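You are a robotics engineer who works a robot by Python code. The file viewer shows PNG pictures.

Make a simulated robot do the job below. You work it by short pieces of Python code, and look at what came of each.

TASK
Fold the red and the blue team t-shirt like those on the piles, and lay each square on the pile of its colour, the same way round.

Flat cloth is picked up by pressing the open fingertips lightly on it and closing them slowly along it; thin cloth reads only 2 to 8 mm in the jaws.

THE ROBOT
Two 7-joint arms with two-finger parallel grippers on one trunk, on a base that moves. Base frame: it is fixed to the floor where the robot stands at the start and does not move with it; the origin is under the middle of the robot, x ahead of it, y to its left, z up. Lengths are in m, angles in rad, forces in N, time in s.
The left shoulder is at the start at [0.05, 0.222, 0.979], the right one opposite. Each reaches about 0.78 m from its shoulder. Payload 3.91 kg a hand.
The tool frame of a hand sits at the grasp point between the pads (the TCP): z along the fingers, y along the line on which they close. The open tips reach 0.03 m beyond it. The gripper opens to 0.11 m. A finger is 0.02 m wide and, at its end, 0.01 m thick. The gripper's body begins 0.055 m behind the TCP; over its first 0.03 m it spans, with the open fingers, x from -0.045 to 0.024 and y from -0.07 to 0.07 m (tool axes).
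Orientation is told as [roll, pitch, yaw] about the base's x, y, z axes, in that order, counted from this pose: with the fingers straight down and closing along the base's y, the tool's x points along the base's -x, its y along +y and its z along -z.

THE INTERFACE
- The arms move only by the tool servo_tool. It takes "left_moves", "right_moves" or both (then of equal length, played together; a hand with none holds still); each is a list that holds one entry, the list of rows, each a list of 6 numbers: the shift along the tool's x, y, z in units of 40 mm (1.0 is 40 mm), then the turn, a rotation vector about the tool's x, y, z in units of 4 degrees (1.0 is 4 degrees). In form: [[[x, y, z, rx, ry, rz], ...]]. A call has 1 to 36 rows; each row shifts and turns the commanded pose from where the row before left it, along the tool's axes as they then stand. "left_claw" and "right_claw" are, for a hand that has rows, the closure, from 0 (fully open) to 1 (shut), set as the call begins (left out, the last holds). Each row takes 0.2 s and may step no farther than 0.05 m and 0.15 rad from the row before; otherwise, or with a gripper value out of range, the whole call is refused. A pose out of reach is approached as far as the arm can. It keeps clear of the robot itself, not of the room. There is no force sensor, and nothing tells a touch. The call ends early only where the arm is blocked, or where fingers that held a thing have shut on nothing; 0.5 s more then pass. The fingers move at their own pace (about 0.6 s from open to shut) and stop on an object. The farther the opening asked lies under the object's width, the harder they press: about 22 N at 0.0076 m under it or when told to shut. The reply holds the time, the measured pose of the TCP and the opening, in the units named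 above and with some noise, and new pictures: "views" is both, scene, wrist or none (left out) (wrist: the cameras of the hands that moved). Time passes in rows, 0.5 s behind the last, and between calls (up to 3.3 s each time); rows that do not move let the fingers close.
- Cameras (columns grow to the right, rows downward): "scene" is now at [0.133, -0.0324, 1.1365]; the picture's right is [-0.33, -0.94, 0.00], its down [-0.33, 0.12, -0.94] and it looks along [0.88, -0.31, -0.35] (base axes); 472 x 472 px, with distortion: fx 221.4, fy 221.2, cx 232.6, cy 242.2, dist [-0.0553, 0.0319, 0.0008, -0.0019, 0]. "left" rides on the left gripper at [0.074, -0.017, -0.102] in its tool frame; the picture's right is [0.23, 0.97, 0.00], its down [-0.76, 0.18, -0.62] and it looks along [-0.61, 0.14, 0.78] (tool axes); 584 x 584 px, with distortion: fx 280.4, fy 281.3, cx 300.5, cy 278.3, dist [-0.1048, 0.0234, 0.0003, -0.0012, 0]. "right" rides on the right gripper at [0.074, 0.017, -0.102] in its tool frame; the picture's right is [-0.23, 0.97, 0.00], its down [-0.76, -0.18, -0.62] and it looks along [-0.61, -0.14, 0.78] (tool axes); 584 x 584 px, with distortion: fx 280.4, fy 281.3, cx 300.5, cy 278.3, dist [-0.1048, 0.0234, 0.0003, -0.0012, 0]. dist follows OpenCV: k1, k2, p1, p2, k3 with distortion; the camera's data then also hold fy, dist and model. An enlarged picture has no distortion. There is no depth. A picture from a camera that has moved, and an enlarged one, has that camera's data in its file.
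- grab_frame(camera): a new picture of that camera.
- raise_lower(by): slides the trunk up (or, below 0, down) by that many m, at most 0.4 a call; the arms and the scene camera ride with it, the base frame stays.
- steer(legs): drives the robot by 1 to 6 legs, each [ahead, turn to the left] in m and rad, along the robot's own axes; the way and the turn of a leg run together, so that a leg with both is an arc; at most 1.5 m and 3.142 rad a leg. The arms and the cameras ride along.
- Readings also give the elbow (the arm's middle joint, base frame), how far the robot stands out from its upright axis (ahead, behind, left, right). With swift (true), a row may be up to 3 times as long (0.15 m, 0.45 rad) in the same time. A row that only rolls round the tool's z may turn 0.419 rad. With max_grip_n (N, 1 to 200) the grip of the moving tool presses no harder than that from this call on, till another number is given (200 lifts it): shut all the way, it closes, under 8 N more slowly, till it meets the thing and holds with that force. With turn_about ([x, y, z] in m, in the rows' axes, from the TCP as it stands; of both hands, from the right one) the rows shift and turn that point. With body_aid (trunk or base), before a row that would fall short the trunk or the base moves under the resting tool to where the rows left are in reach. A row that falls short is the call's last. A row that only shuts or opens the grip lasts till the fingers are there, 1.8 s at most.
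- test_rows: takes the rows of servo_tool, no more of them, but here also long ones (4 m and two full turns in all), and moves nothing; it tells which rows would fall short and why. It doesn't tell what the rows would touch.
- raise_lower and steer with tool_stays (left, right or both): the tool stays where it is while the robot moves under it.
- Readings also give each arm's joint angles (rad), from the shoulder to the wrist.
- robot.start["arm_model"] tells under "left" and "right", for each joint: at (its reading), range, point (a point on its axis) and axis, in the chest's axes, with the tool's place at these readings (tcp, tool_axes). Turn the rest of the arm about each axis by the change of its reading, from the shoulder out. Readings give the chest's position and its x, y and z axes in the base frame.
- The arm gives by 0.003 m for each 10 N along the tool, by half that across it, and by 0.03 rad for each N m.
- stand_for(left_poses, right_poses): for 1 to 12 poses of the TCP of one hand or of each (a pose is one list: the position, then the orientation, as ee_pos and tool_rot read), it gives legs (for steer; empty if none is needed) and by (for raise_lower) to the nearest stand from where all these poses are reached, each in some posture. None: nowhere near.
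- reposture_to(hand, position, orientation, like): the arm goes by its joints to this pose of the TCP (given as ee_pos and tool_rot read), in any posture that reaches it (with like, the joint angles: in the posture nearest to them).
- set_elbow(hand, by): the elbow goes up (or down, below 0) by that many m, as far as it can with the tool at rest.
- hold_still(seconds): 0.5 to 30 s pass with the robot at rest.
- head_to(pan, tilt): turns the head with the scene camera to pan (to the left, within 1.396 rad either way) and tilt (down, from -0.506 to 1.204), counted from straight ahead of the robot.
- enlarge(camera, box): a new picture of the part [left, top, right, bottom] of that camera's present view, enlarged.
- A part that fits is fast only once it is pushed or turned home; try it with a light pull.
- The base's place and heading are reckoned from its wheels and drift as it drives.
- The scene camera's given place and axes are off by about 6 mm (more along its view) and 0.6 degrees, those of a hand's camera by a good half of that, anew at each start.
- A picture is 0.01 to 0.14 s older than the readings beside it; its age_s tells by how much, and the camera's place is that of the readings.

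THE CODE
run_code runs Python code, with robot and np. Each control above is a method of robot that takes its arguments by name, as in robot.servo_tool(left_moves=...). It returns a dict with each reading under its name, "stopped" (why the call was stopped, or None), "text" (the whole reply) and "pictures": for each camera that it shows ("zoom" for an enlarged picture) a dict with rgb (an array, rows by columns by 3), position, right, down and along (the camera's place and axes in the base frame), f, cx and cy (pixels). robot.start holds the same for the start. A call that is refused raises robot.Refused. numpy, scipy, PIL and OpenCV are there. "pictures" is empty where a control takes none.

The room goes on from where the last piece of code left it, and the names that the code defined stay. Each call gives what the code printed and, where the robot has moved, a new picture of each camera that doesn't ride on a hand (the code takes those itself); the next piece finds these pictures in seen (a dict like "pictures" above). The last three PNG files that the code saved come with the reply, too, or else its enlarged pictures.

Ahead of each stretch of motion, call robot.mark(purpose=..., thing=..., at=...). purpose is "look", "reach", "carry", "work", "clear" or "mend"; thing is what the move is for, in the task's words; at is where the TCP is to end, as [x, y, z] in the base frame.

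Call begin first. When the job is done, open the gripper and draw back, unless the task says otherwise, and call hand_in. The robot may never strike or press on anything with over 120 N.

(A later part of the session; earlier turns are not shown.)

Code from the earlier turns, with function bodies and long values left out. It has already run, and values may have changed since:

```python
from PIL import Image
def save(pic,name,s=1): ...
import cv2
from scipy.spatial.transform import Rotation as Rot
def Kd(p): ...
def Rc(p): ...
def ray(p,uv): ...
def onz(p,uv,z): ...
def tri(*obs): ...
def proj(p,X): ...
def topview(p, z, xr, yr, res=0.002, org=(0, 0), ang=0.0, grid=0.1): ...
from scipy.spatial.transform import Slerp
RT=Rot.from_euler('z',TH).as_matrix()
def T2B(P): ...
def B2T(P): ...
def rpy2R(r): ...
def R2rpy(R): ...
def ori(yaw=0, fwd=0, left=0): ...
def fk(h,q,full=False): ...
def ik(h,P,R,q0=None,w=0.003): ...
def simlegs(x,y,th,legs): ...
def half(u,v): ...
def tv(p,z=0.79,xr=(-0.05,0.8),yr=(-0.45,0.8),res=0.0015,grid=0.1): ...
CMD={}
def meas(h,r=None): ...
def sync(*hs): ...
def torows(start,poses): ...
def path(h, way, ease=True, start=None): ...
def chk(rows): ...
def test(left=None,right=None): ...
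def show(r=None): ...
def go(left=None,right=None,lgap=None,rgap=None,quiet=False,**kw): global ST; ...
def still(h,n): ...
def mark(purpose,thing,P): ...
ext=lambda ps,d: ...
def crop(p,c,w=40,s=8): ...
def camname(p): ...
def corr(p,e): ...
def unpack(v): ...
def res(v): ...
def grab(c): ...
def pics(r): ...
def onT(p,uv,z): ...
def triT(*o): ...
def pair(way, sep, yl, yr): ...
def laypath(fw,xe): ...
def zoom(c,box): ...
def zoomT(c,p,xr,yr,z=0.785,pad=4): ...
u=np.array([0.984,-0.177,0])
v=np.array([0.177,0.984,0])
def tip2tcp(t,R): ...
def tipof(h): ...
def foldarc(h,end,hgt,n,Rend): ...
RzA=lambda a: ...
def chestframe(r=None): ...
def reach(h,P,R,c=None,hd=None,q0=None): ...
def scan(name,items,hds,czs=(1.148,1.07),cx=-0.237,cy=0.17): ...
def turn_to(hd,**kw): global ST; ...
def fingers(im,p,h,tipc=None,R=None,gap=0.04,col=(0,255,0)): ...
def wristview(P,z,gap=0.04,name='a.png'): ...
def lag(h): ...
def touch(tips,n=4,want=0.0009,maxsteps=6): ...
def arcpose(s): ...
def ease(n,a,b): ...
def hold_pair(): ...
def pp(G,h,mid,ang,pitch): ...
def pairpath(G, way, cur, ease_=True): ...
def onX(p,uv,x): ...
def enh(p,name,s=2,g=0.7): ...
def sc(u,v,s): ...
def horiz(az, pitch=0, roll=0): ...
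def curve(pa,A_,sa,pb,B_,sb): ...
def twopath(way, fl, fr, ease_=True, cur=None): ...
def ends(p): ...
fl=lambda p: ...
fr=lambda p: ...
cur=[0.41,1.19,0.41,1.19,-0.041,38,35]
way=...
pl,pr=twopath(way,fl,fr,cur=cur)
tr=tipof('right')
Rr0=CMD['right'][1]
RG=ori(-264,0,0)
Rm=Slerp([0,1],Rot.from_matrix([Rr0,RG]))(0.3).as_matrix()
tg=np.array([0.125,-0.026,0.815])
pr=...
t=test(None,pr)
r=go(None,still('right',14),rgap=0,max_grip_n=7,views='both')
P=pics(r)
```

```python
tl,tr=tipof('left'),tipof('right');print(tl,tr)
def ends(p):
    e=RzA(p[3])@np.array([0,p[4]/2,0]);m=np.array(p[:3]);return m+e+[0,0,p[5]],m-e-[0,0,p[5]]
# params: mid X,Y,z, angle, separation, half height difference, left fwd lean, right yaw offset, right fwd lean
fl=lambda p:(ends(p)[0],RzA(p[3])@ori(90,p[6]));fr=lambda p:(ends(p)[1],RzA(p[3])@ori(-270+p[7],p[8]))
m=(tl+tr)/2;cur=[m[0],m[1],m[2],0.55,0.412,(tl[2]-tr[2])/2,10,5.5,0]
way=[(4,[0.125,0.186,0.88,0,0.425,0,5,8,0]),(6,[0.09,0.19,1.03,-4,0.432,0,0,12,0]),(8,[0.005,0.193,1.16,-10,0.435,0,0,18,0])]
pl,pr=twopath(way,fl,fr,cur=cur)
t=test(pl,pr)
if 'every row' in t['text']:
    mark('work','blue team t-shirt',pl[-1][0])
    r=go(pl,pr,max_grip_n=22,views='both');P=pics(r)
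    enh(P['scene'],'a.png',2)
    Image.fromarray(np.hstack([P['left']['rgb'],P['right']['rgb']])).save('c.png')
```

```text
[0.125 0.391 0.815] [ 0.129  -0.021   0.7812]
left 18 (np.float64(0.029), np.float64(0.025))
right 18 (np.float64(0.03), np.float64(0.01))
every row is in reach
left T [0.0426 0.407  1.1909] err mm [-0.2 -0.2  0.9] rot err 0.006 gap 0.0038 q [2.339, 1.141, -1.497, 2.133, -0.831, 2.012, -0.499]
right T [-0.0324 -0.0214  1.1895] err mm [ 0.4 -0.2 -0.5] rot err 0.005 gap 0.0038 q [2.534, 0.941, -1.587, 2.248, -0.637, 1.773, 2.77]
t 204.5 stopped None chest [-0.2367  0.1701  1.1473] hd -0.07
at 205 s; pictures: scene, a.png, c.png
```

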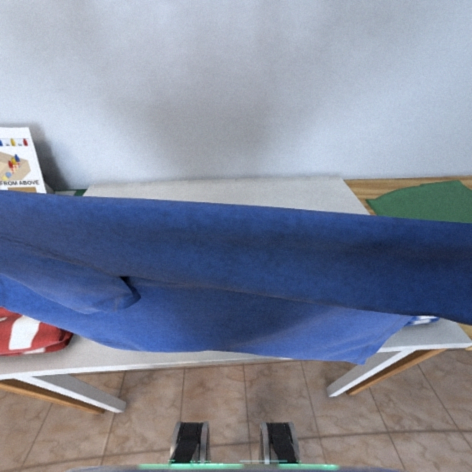

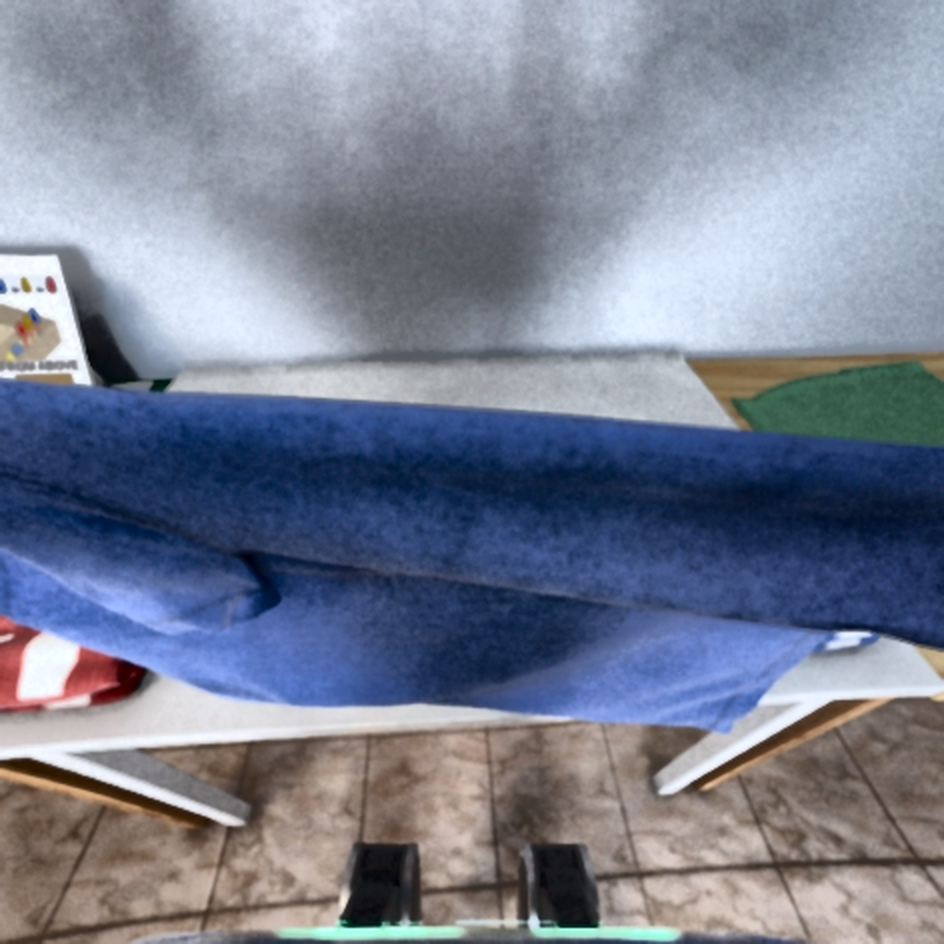

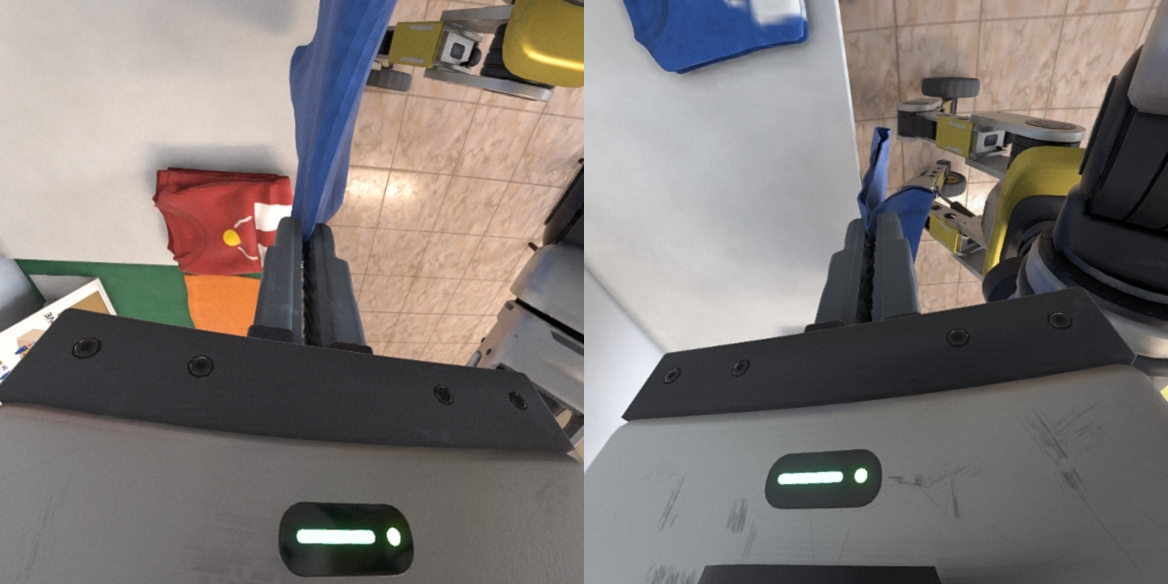

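```python
S=grab('scene');im=S['rgb'].astype(int)
mask=(im[...,2]-im[...,0]>45)&(im[...,0]<120)
tl,tr=tipof('left'),tipof('right');nrm=np.cross(tl-tr,[0,0,1]);nrm/=np.linalg.norm(nrm)
def onplane(p,uv):
    o,d=ray(p,uv);o=B2T(o);d=RT.T@d;return o+d*((tl-o)@nrm)/(d@nrm)
for c in range(10,472,50):
    rws=np.where(mask[150:,c])[0]
    if len(rws):print(c,onplane(S,(c,150+rws[0])).round(3))
enh(S,'a.png',2)
```

```text
10 [0.027 0.318 1.18 ]
60 [0.02 0.28 1.18]
110 [0.014 0.242 1.18 ]
160 [0.007 0.205 1.181]
210 [0.001 0.171 1.18 ]
260 [-0.005  0.139  1.18 ]
310 [-0.01   0.106  1.179]
360 [-0.016  0.075  1.179]
410 [-0.021  0.043  1.179]
460 [-0.027  0.014  1.178]
at 206 s; pictures: a.png
```

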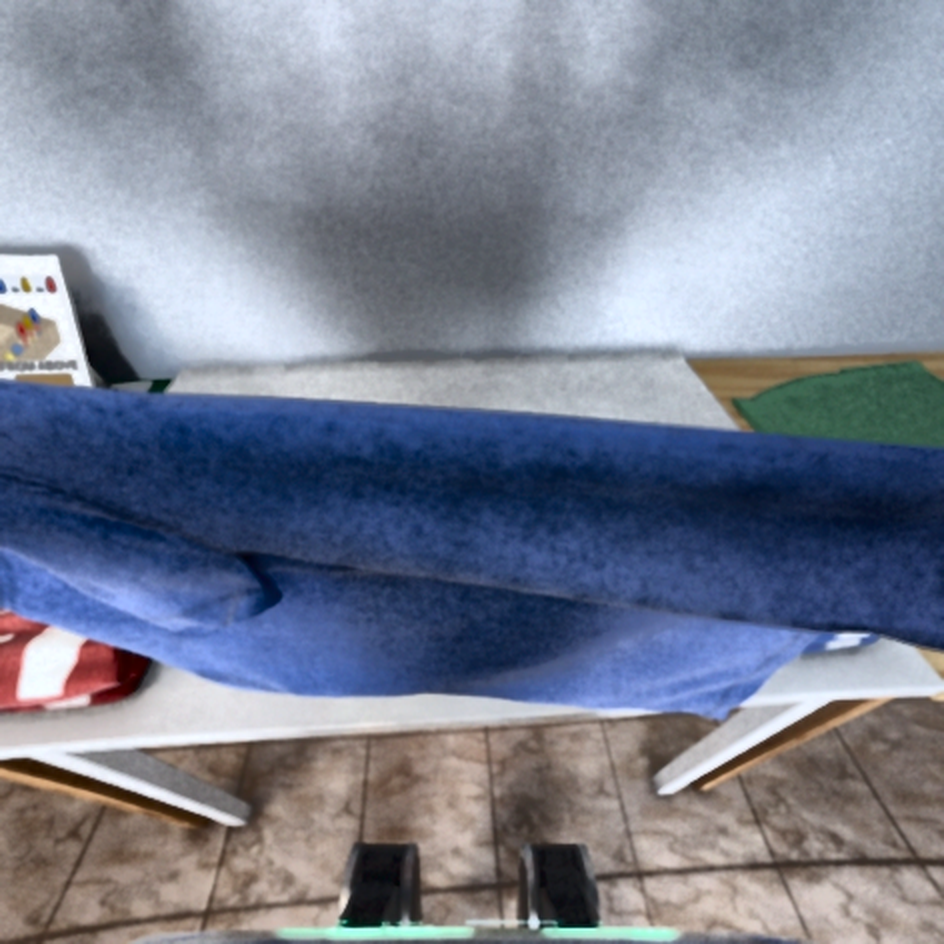

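```python
Zl=zoom('left',[220,0,440,240]);enh(Zl,'a.png',1.6)
pL=grab('left');im=pL['rgb'].copy()
for X in (0.0,0.02,0.04,0.06,0.08):
    uv=proj(pL,T2B([[X,y,0.81] for y in (0.25,0.3,0.35,0.4)]))
    for q in uv: cv2.circle(im,(int(q[0]),int(q[1])),2,(0,255,0) if X!=0.02 else (255,0,0),-1)
Image.fromarray(im[:250,200:450]).resize((900,900),Image.LANCZOS).save('b.png')
```

```text
at 206 s; pictures: a.png, b.png
```

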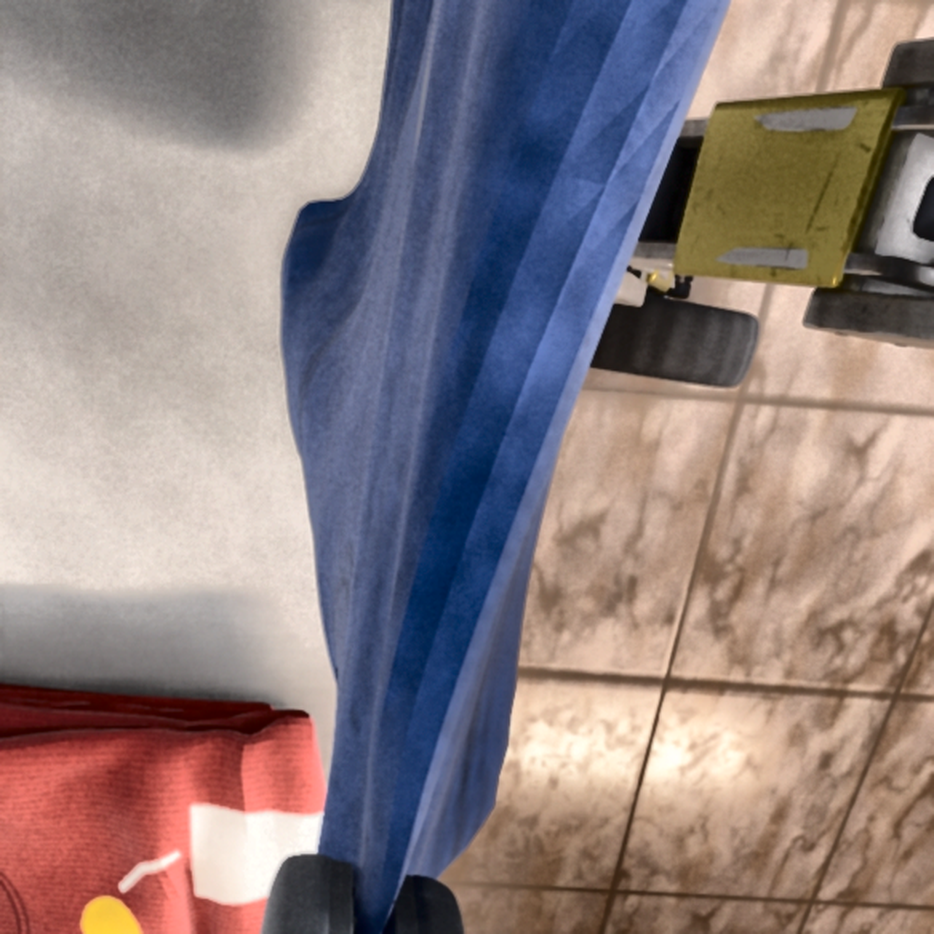

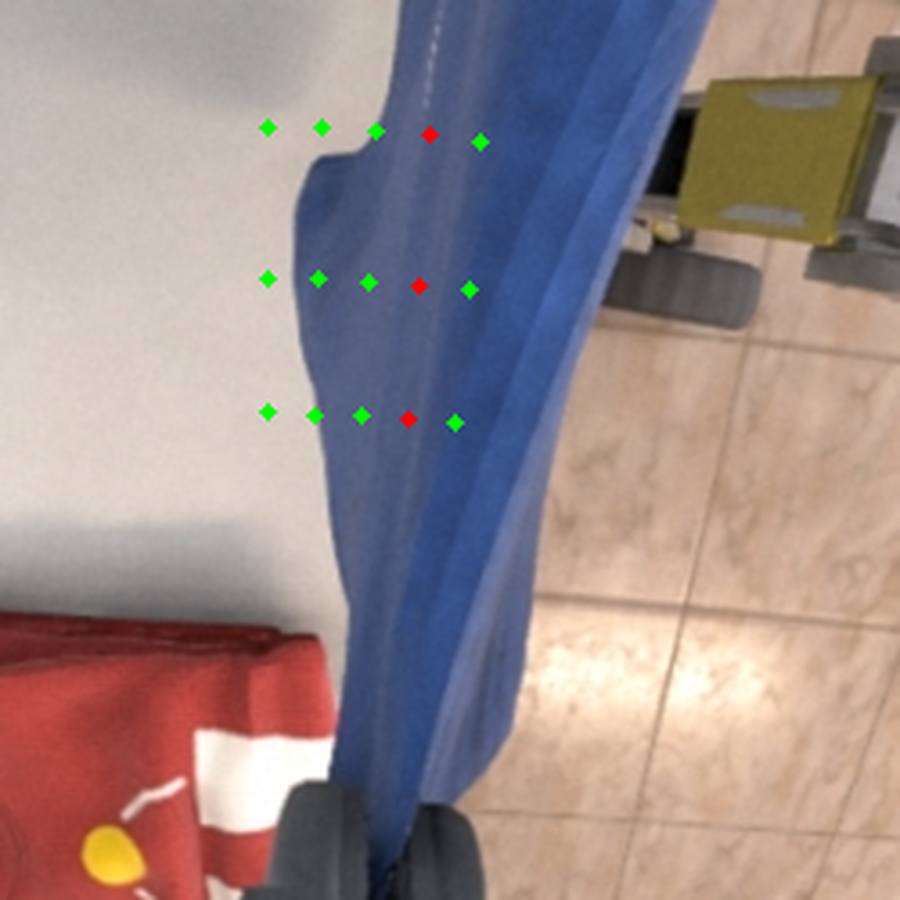

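```python
cur=[0.005,0.193,1.16,-10,0.435,0,0,18,0]
for lf,mx,an in ((8,-0.03,-2),(0,-0.03,-2),(14,-0.03,-2)):
    way=[(4,[mx,0.19,1.155,an,0.435,0,lf,14,0]),(2,[mx,0.19,1.115,an,0.435,0,lf,14,0]),(3,[0.04,0.188,1.085,-6,0.435,0,lf*0.5,14,0]),(4,[0.135,0.185,1.005,-10,0.435,0,0,12,0]),(5,[0.25,0.18,0.895,-10,0.435,0,2,6,0]),(4,[0.33,0.178,0.817,-10,0.435,0,5,0,0]),(2,[0.352,0.178,0.793,-10,0.435,0,5,0,0])]
    pl,pr=twopath(way,fl,fr,cur=cur);t=test(pl,pr)
    if 'every row' in t['text']:break
```

```text
left 24 (np.float64(0.04), np.float64(0.073))
right 24 (np.float64(0.034), np.float64(0.035))
every row is in reach
at 206 s; pictures: scene
```

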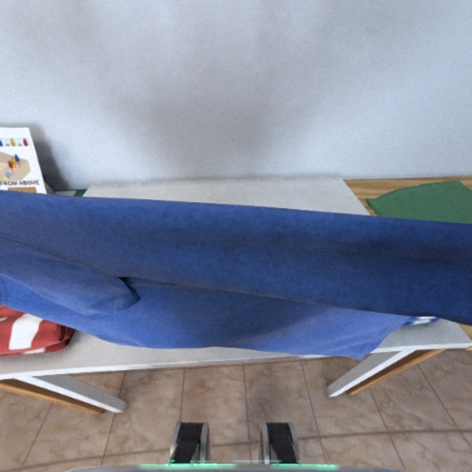

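```python
way[-2]=(4,[0.337,0.178,0.817,-10,0.435,0,6,0,0]);way[-1]=(2,[0.36,0.178,0.793,-10,0.435,0,6,0,0])
pl,pr=twopath(way,fl,fr,cur=cur);t=test(pl,pr)
if 'every row' in t['text']:
    mark('work','blue team t-shirt',pl[-1][0])
    r=go(pl,pr,views='both');P=pics(r)
    Z=zoom('scene',[115,185,325,395]);enh(Z,'a.png',2)
    Image.fromarray(tv(Z,0.785,(-0.02,0.46),(-0.12,0.54),0.0007,0.05)).save('b.png')
    Image.fromarray(np.hstack([P['left']['rgb'],P['right']['rgb']])).save('c.png')
```

```text
left 24 (np.float64(0.04), np.float64(0.073))
right 24 (np.float64(0.034), np.float64(0.035))
every row is in reach
left T [0.3938 0.3938 0.8238] err mm [-0.9  1.1  1. ] rot err 0.005 gap 0.0038 q [1.398, 0.421, -1.778, 0.707, -1.485, 1.173, -1.382]
right T [ 0.3216 -0.0359  0.8227] err mm [-0.6  0.3 -0.3] rot err 0.003 gap 0.0038 q [1.494, 0.321, -1.979, 0.929, -1.358, 1.183, 2.258]
t 211.4 stopped None chest [-0.237   0.1702  1.1479] hd -0.07
at 211 s; pictures: scene, a.png, b.png, c.png
```

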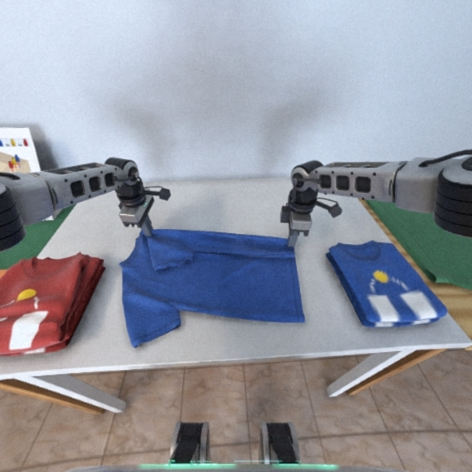

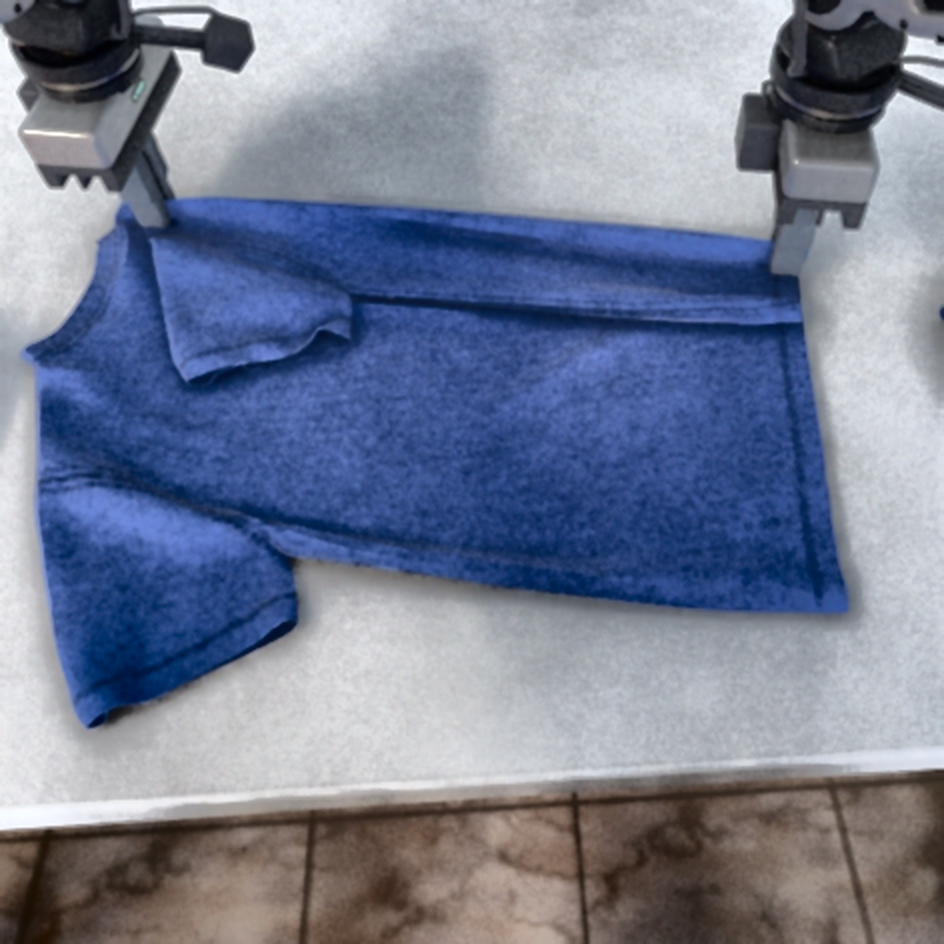

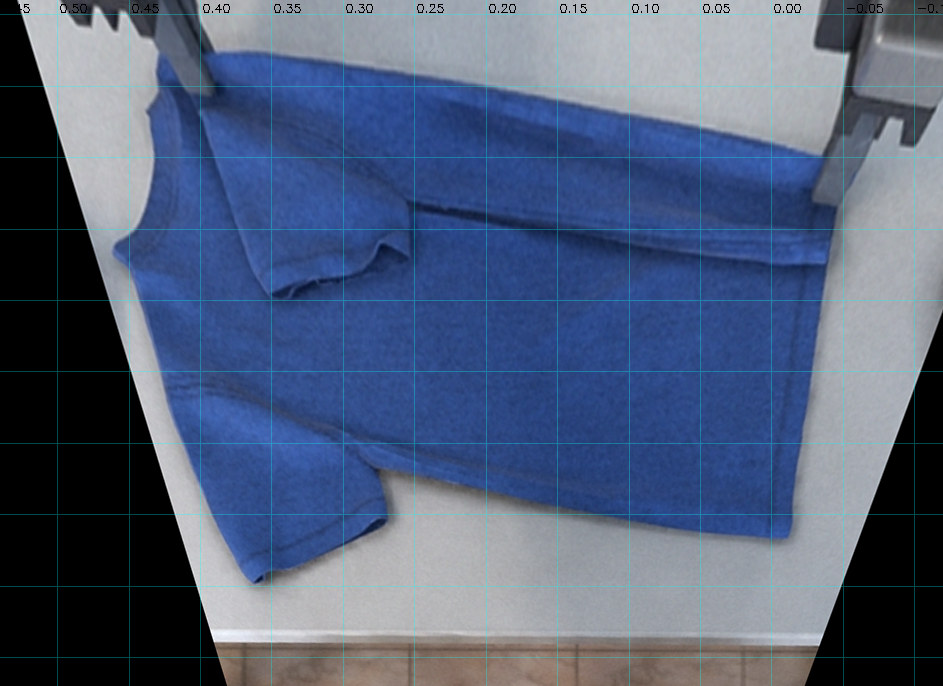

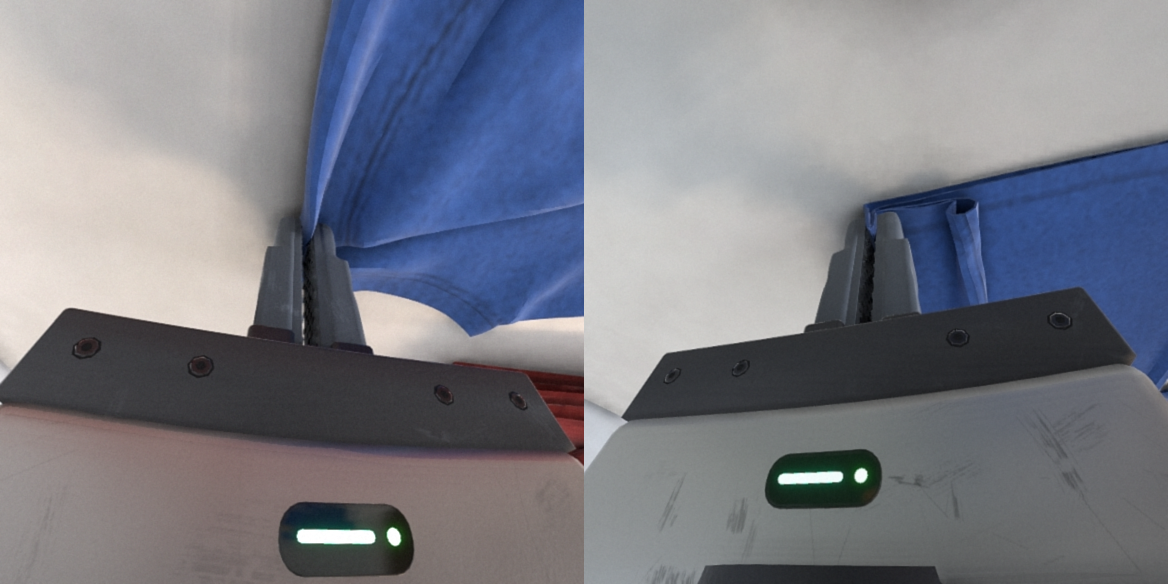

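```python
mark('clear','blue team t-shirt',CMD['left'][0]+[0.01,0,0.05])
l0,r0=CMD['left'][0],CMD['right'][0]
pl=path('left',[(2,l0+u*0.003+[0,0,0.001]),(3,l0+u*0.012+[0,0,0.05])],ease=False)
pr=path('right',[(2,r0+u*0.003+[0,0,0.001]),(3,r0+u*0.012+[0,0,0.05])],ease=False)
pl2=path('left',[(5,[0.23,0.37,0.89],ori(95)),(6,[0.0835,0.332,0.855],ori(114,2))],start=pl[-1])
pr2=path('right',[(5,[0.21,-0.02,0.89],ori(-274)),(6,[0.101,0.005,0.855],ori(-271,2))],start=pr[-1])
t=test(pl+pl2+[(pl2[-1][0]-[0,0,0.044],pl2[-1][1])],pr+pr2+[(pr2[-1][0]-[0,0,0.044],pr2[-1][1])])
if 'every row' in t['text']:
    r=go(pl,pr,0.04,0.04,quiet=True)
    mark('reach','blue team t-shirt',[0.0835,0.332,0.812])
    r=go(pl2,pr2,views='both');P=pics(r)
    Z=zoom('scene',[115,185,325,395])
    Image.fromarray(tv(Z,0.788,(-0.02,0.46),(-0.12,0.54),0.0007,0.05)).save('a.png')
    wristview(P,0.784,0.04,'b.png')
    Image.fromarray(np.hstack([tv(P['left'],0.785,(0.0,0.25),(0.2,0.45),0.0005,0.02),tv(P['right'],0.785,(0.0,0.25),(-0.08,0.17),0.0005,0.02)])).save('c.png')
```

```text
left 17 (np.float64(0.044), np.float64(0.062))
right 17 (np.float64(0.044), np.float64(0.023))
every row is in reach
left T [0.0825 0.3324 0.8555] err mm [-1.   0.4  0.5] rot err 0.005 gap 0.0398 q [1.546, 0.932, -1.976, 2.307, -1.916, 1.271, 0.354]
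right T [0.1002 0.0054 0.8551] err mm [-0.8  0.4  0.1] rot err 0.005 gap 0.0398 q [1.705, 0.686, -2.112, 2.128, -1.765, 1.121, 2.988]
t 215.5 stopped None chest [-0.237   0.1703  1.1485] hd -0.07
at 215 s; pictures: scene, a.png, b.png, c.png
```

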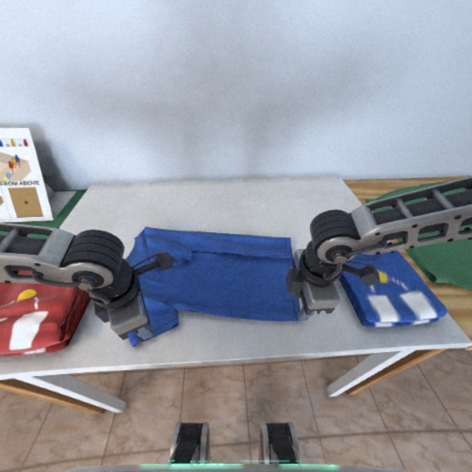

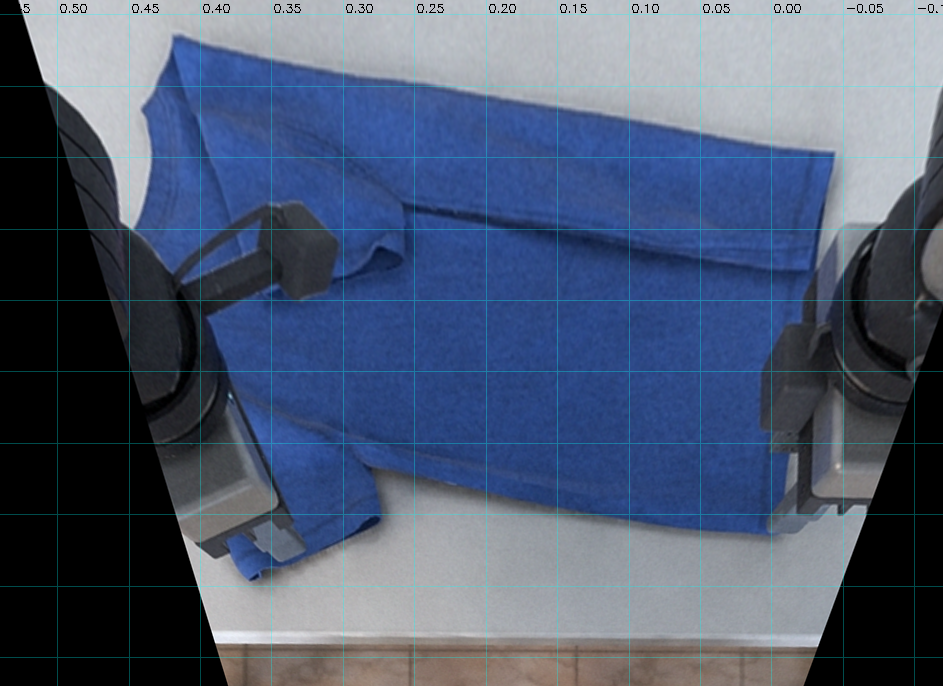

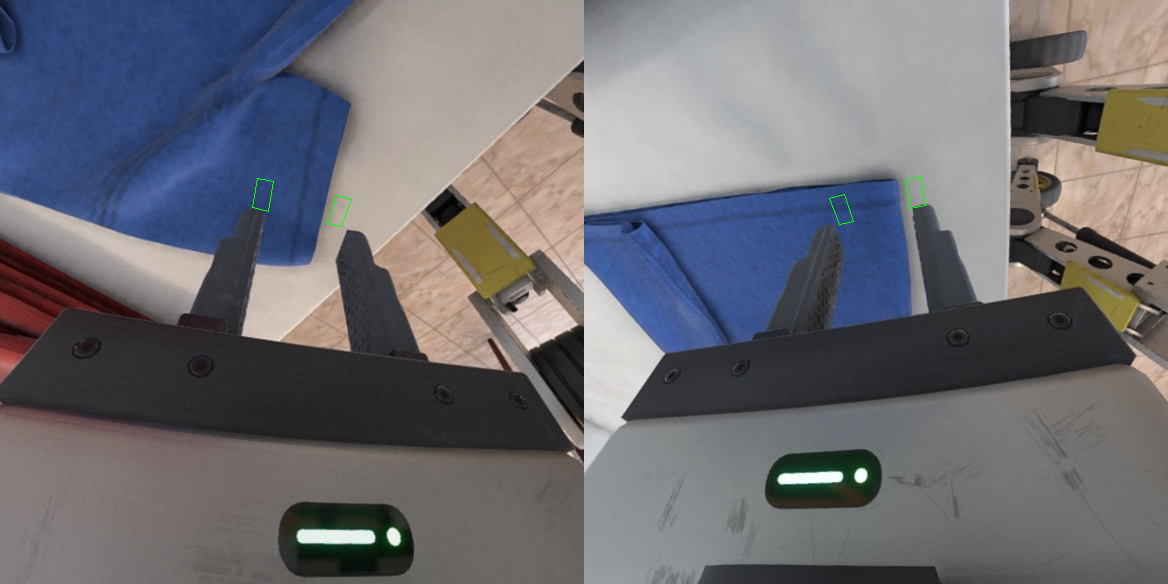

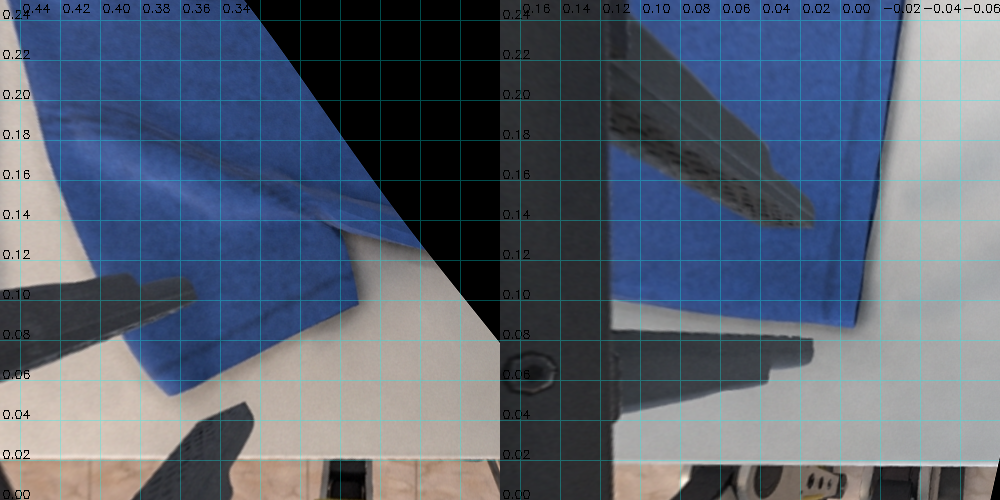

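```python
r=touch({'left':[0.0845,0.333,0.7812],'right':[0.104,0.009,0.7812]},n=4,want=0.0006)
mark('work','blue team t-shirt',CMD['left'][0])
pr=path('right',[(12,CMD['right'][0]+np.array([0.016,0,0]))],ease=False)
r=go(still('left',13),pr+pr[-1:],0,0,max_grip_n=7,views='both');P=pics(r)
Z=zoom('scene',[115,185,325,395])
Image.fromarray(tv(Z,0.788,(-0.02,0.46),(-0.12,0.54),0.0007,0.05)).save('a.png')
Image.fromarray(np.hstack([P['left']['rgb'],P['right']['rgb']])).save('c.png')
```

```text
{'left': (np.float64(0.7812), np.float64(0.6)), 'right': (np.float64(0.7812), np.float64(0.1))}
{'left': (np.float64(0.7812), np.float64(0.7)), 'right': (np.float64(0.7792), np.float64(1.9))}
left T [0.0821 0.3339 0.8122] err mm [-1.4  0.9  1. ] rot err 0.006 gap 0.0036 q [1.461, 0.894, -2.049, 2.234, -2.039, 1.185, 0.375]
right T [0.1182 0.0093 0.8118] err mm [-0.8  0.3  2.6] rot err 0.006 gap 0.0048 q [1.524, 0.654, -2.047, 1.991, -1.869, 1.119, 2.944]
t 219.9 stopped None chest [-0.2373  0.1703  1.1493] hd -0.07
at 220 s; pictures: scene, a.png, c.png
```

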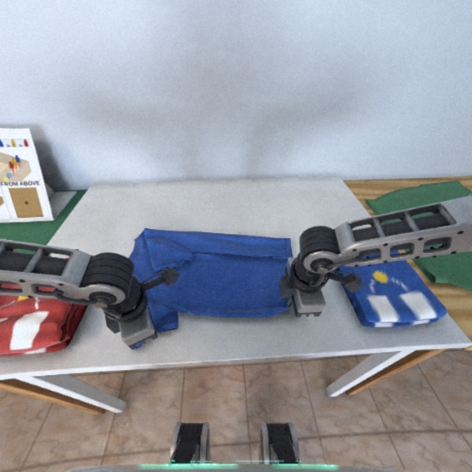

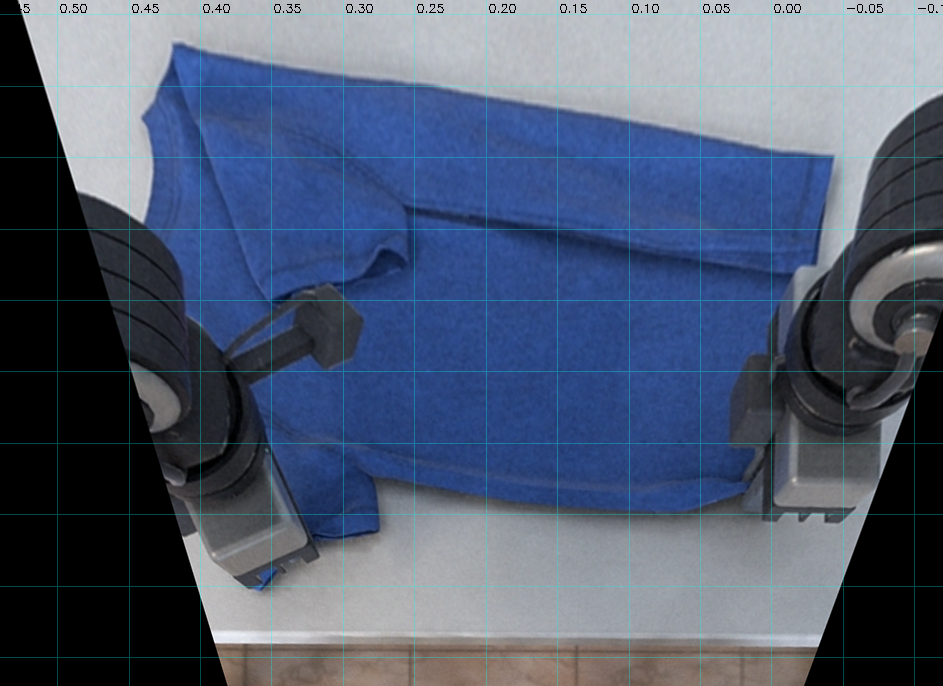

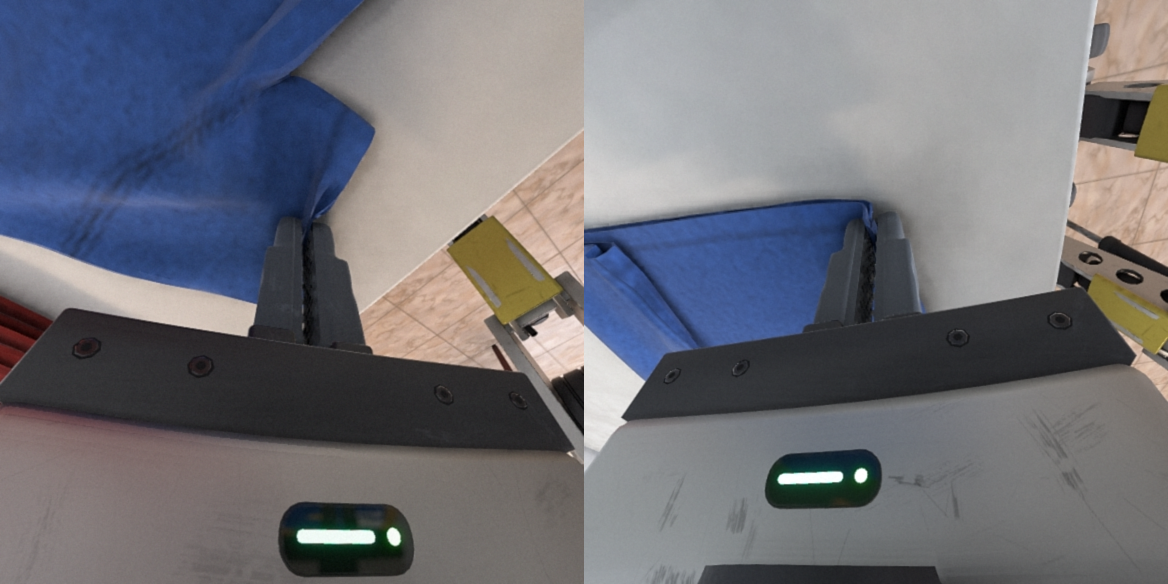

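```python
el=u*0.268+v*0.352+[0,0,0.799];er=u*0.183+v*0.029+[0,0,0.793]
pl=foldarc('left',el,0.105,16,RzA(-10)@ori(60,-10));pr=foldarc('right',er,0.03,16,RzA(-10)@ori(-270,-25))
t=test(pl,pr)
if 'every row' in t['text']:
    mark('work','blue team t-shirt',pl[-1][0])
    r=go(pl,pr,max_grip_n=20,views='both');P=pics(r)
    Z=zoom('scene',[115,185,325,395])
    Image.fromarray(tv(Z,0.79,(0.08,0.48),(-0.12,0.54),0.0007,0.05)).save('a.png')
    Image.fromarray(np.hstack([P['left']['rgb'],P['right']['rgb']])).save('c.png')
```

```text
left 16 (np.float64(0.026), np.float64(0.076))
right 16 (np.float64(0.008), np.float64(0.033))
every row is in reach
left T [0.33   0.2991 0.8287] err mm [-1.1  1.1  0.2] rot err 0.008 gap 0.0031 q [1.419, 0.258, -1.815, 0.764, -1.408, 1.431, -1.705]
right T [ 0.197  -0.0057  0.8201] err mm [-0.7  0.3 -0.1] rot err 0.002 gap 0.0043 q [1.429, 0.435, -1.888, 1.21, -1.22, 1.461, 2.384]
t 223.5 stopped None chest [-0.2368  0.1702  1.1488] hd -0.07
at 224 s; pictures: scene, a.png, c.png
```

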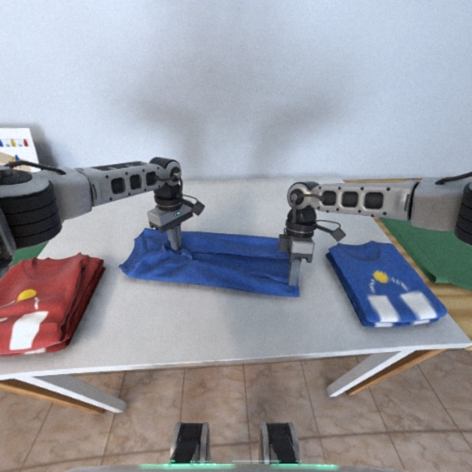

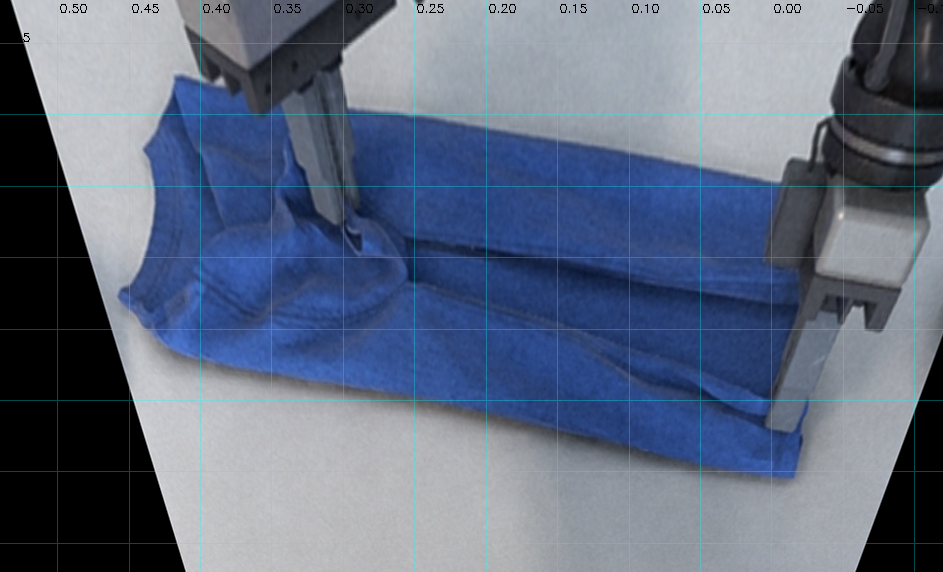

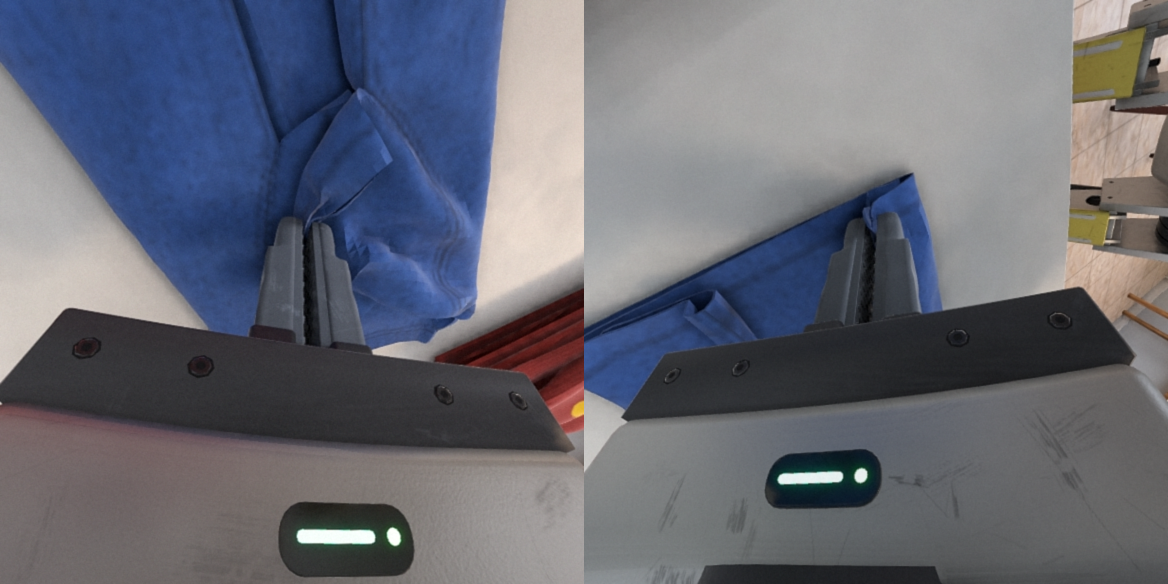

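```python
dl=np.array([np.cos(np.radians(-38)),np.sin(np.radians(-38)),0])
r=go(path('left',[(2,CMD['left'][0]+dl*0.011)]),path('right',[(2,CMD['right'][0]+u*0.006)]),quiet=True)
l0,r0=CMD['left'][0],CMD['right'][0];RLs=RzA(-10)@ori(62,-2)
mark('clear','blue team t-shirt',l0+u*0.02+[0,0,0.1])
tl=tipof('left')
pl=path('left',[(2,tip2tcp(tl+dl*0.014+[0,0,0.002],CMD['left'][1])),(3,tip2tcp(tl+dl*0.055+[0,0,0.008],RLs),RLs),(4,tip2tcp(tl+dl*0.02+v*0.02+[0,0,0.10],RLs),RLs)],ease=False)
pr=path('right',[(2,r0+u*0.014+[0,0,0.002]),(3,r0+u*0.052+[0,0,0.008]),(4,r0+u*0.03-v*0.02+[0,0,0.10])],ease=False)
t=test(pl,pr)
if 'every row' in t['text']:
    r=go(pl,pr,0.04,0.04,views='both');P=pics(r)
    Z=zoom('scene',[115,185,325,395]);enh(zoom('scene',[110,195,230,315]),'b.png',2)
    Image.fromarray(tv(Z,0.79,(0.08,0.48),(-0.12,0.54),0.0007,0.05)).save('a.png')
    Image.fromarray(np.hstack([P['left']['rgb'],P['right']['rgb']])).save('c.png')
```

```text
left 9 (np.float64(0.04), np.float64(0.048))
right 9 (np.float64(0.036), np.float64(0.0))
every row is in reach
left T [0.3539 0.3004 0.9294] err mm [-1.1  1.   0.4] rot err 0.007 gap 0.0403 q [1.62, 0.353, -1.801, 0.942, -1.398, 1.457, -1.59]
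right T [ 0.2295 -0.0323  0.92  ] err mm [-0.1 -0.1 -0.2] rot err 0.002 gap 0.0403 q [1.595, 0.464, -1.824, 1.148, -1.147, 1.676, 2.33]
t 227.1 stopped None chest [-0.2368  0.1701  1.1484] hd -0.07
at 227 s; pictures: scene, b.png, a.png, c.png
```

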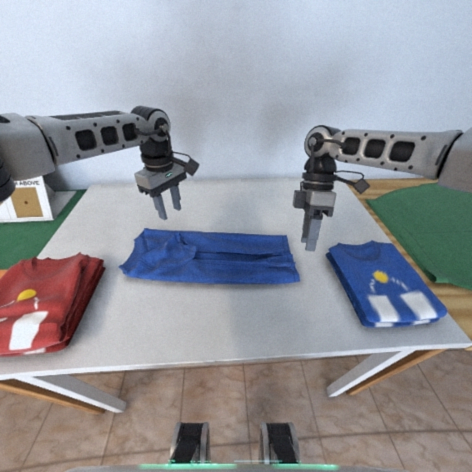

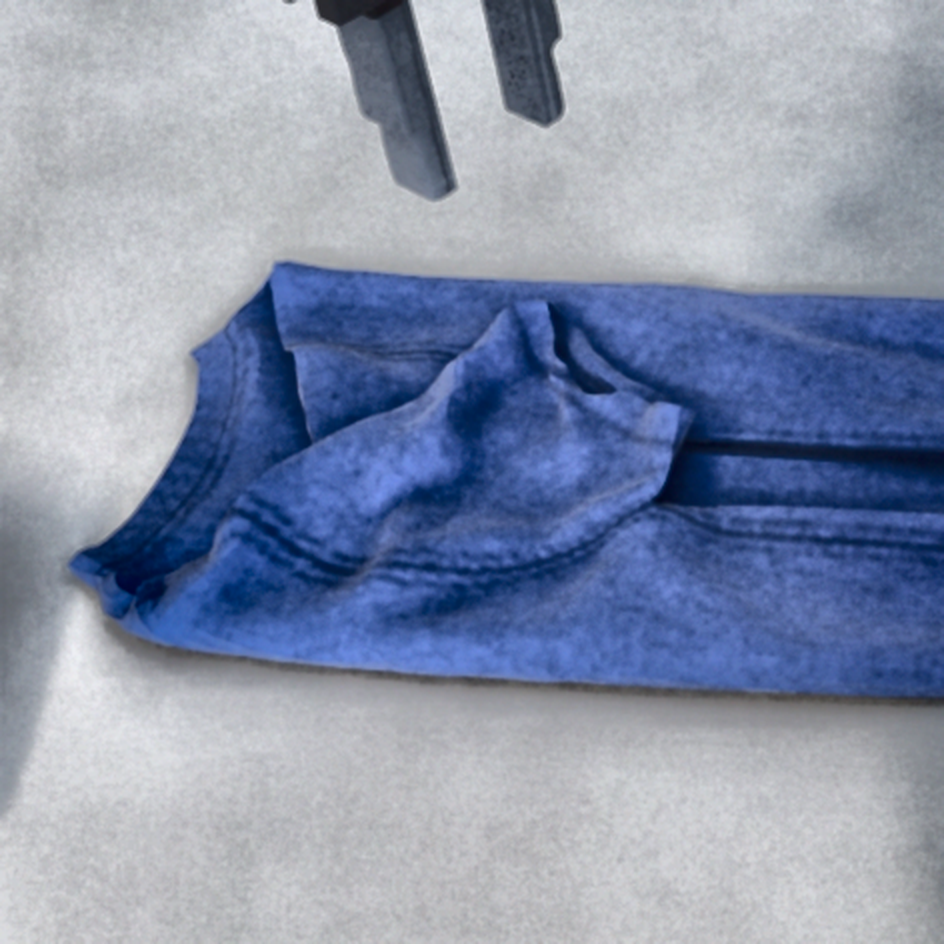

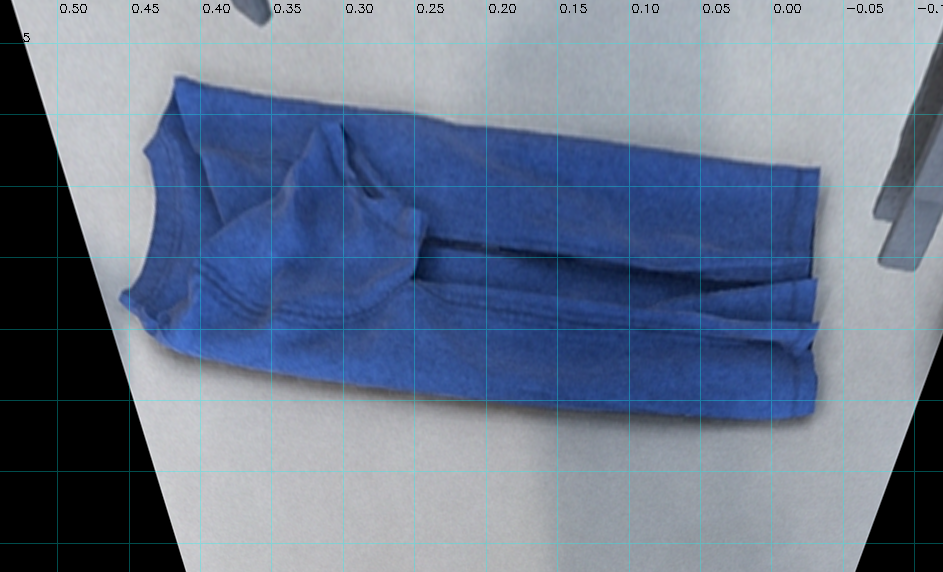

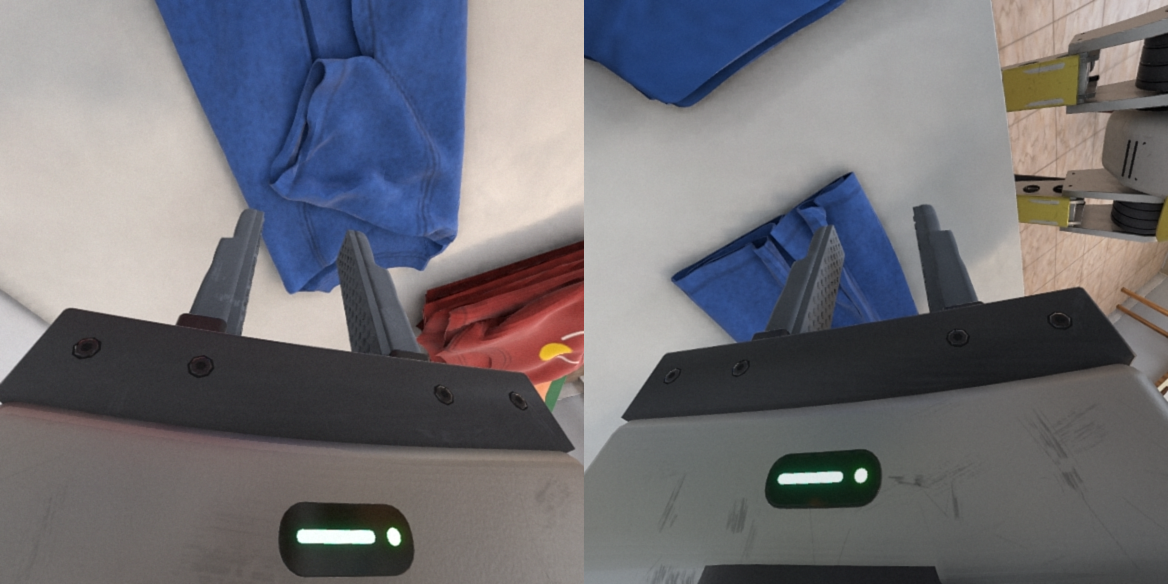

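```python
A0=RzA(-2)
for fl_,fr_ in ((8,23),(14,28)):
    RL=A0@ori(180,fl_,4);RR=A0@ori(-180,fr_,4)
    scan('hem %d'%fl_,[('left',tip2tcp([0.345,-0.018,0.783],RL),RL),('right',tip2tcp([0.209,-0.014,0.785],RR),RR)],(-22,-26,-30),(1.148,))
print(triT((P['right'],(849-584,172)),(Z,proj(Z,T2B([0.189,-0.03,0.79]))[0])),triT((P['right'],(671-584,277)),(Z,proj(Z,T2B([0.362,-0.034,0.79]))[0])))
print(onT(P['right'],(849-584,172),0.785),onT(P['right'],(671-584,277),0.785))
Zh=zoom('scene',[240,220,320,300]);enh(Zh,'a.png',2)
enh(zoom('right',[70,150,350,350]),'b.png',1.5)
```

```text
hem 8
   1.148  | -22: l-0.003 rok(0.32,1.64) | -26: lok(-0.06,0.50) rok(0.23,1.57) | -30: lok(0.10,0.72) rok(0.13,1.49)
hem 14
   1.148  | -22: lok(-0.16,0.50) rok(0.37,1.70) | -26: lok(-0.00,0.72) rok(0.27,1.63) | -30: lok(0.13,0.88) rok(0.18,1.56)
(array([ 0.193 , -0.0313,  0.785 ]), [0.001, 0.001]) (array([ 0.3644, -0.0363,  0.7854]), [0.0018, 0.0018])
[ 0.1936 -0.0305  0.785 ] [ 0.363  -0.0373  0.785 ]
at 227 s; pictures: a.png, b.png
```

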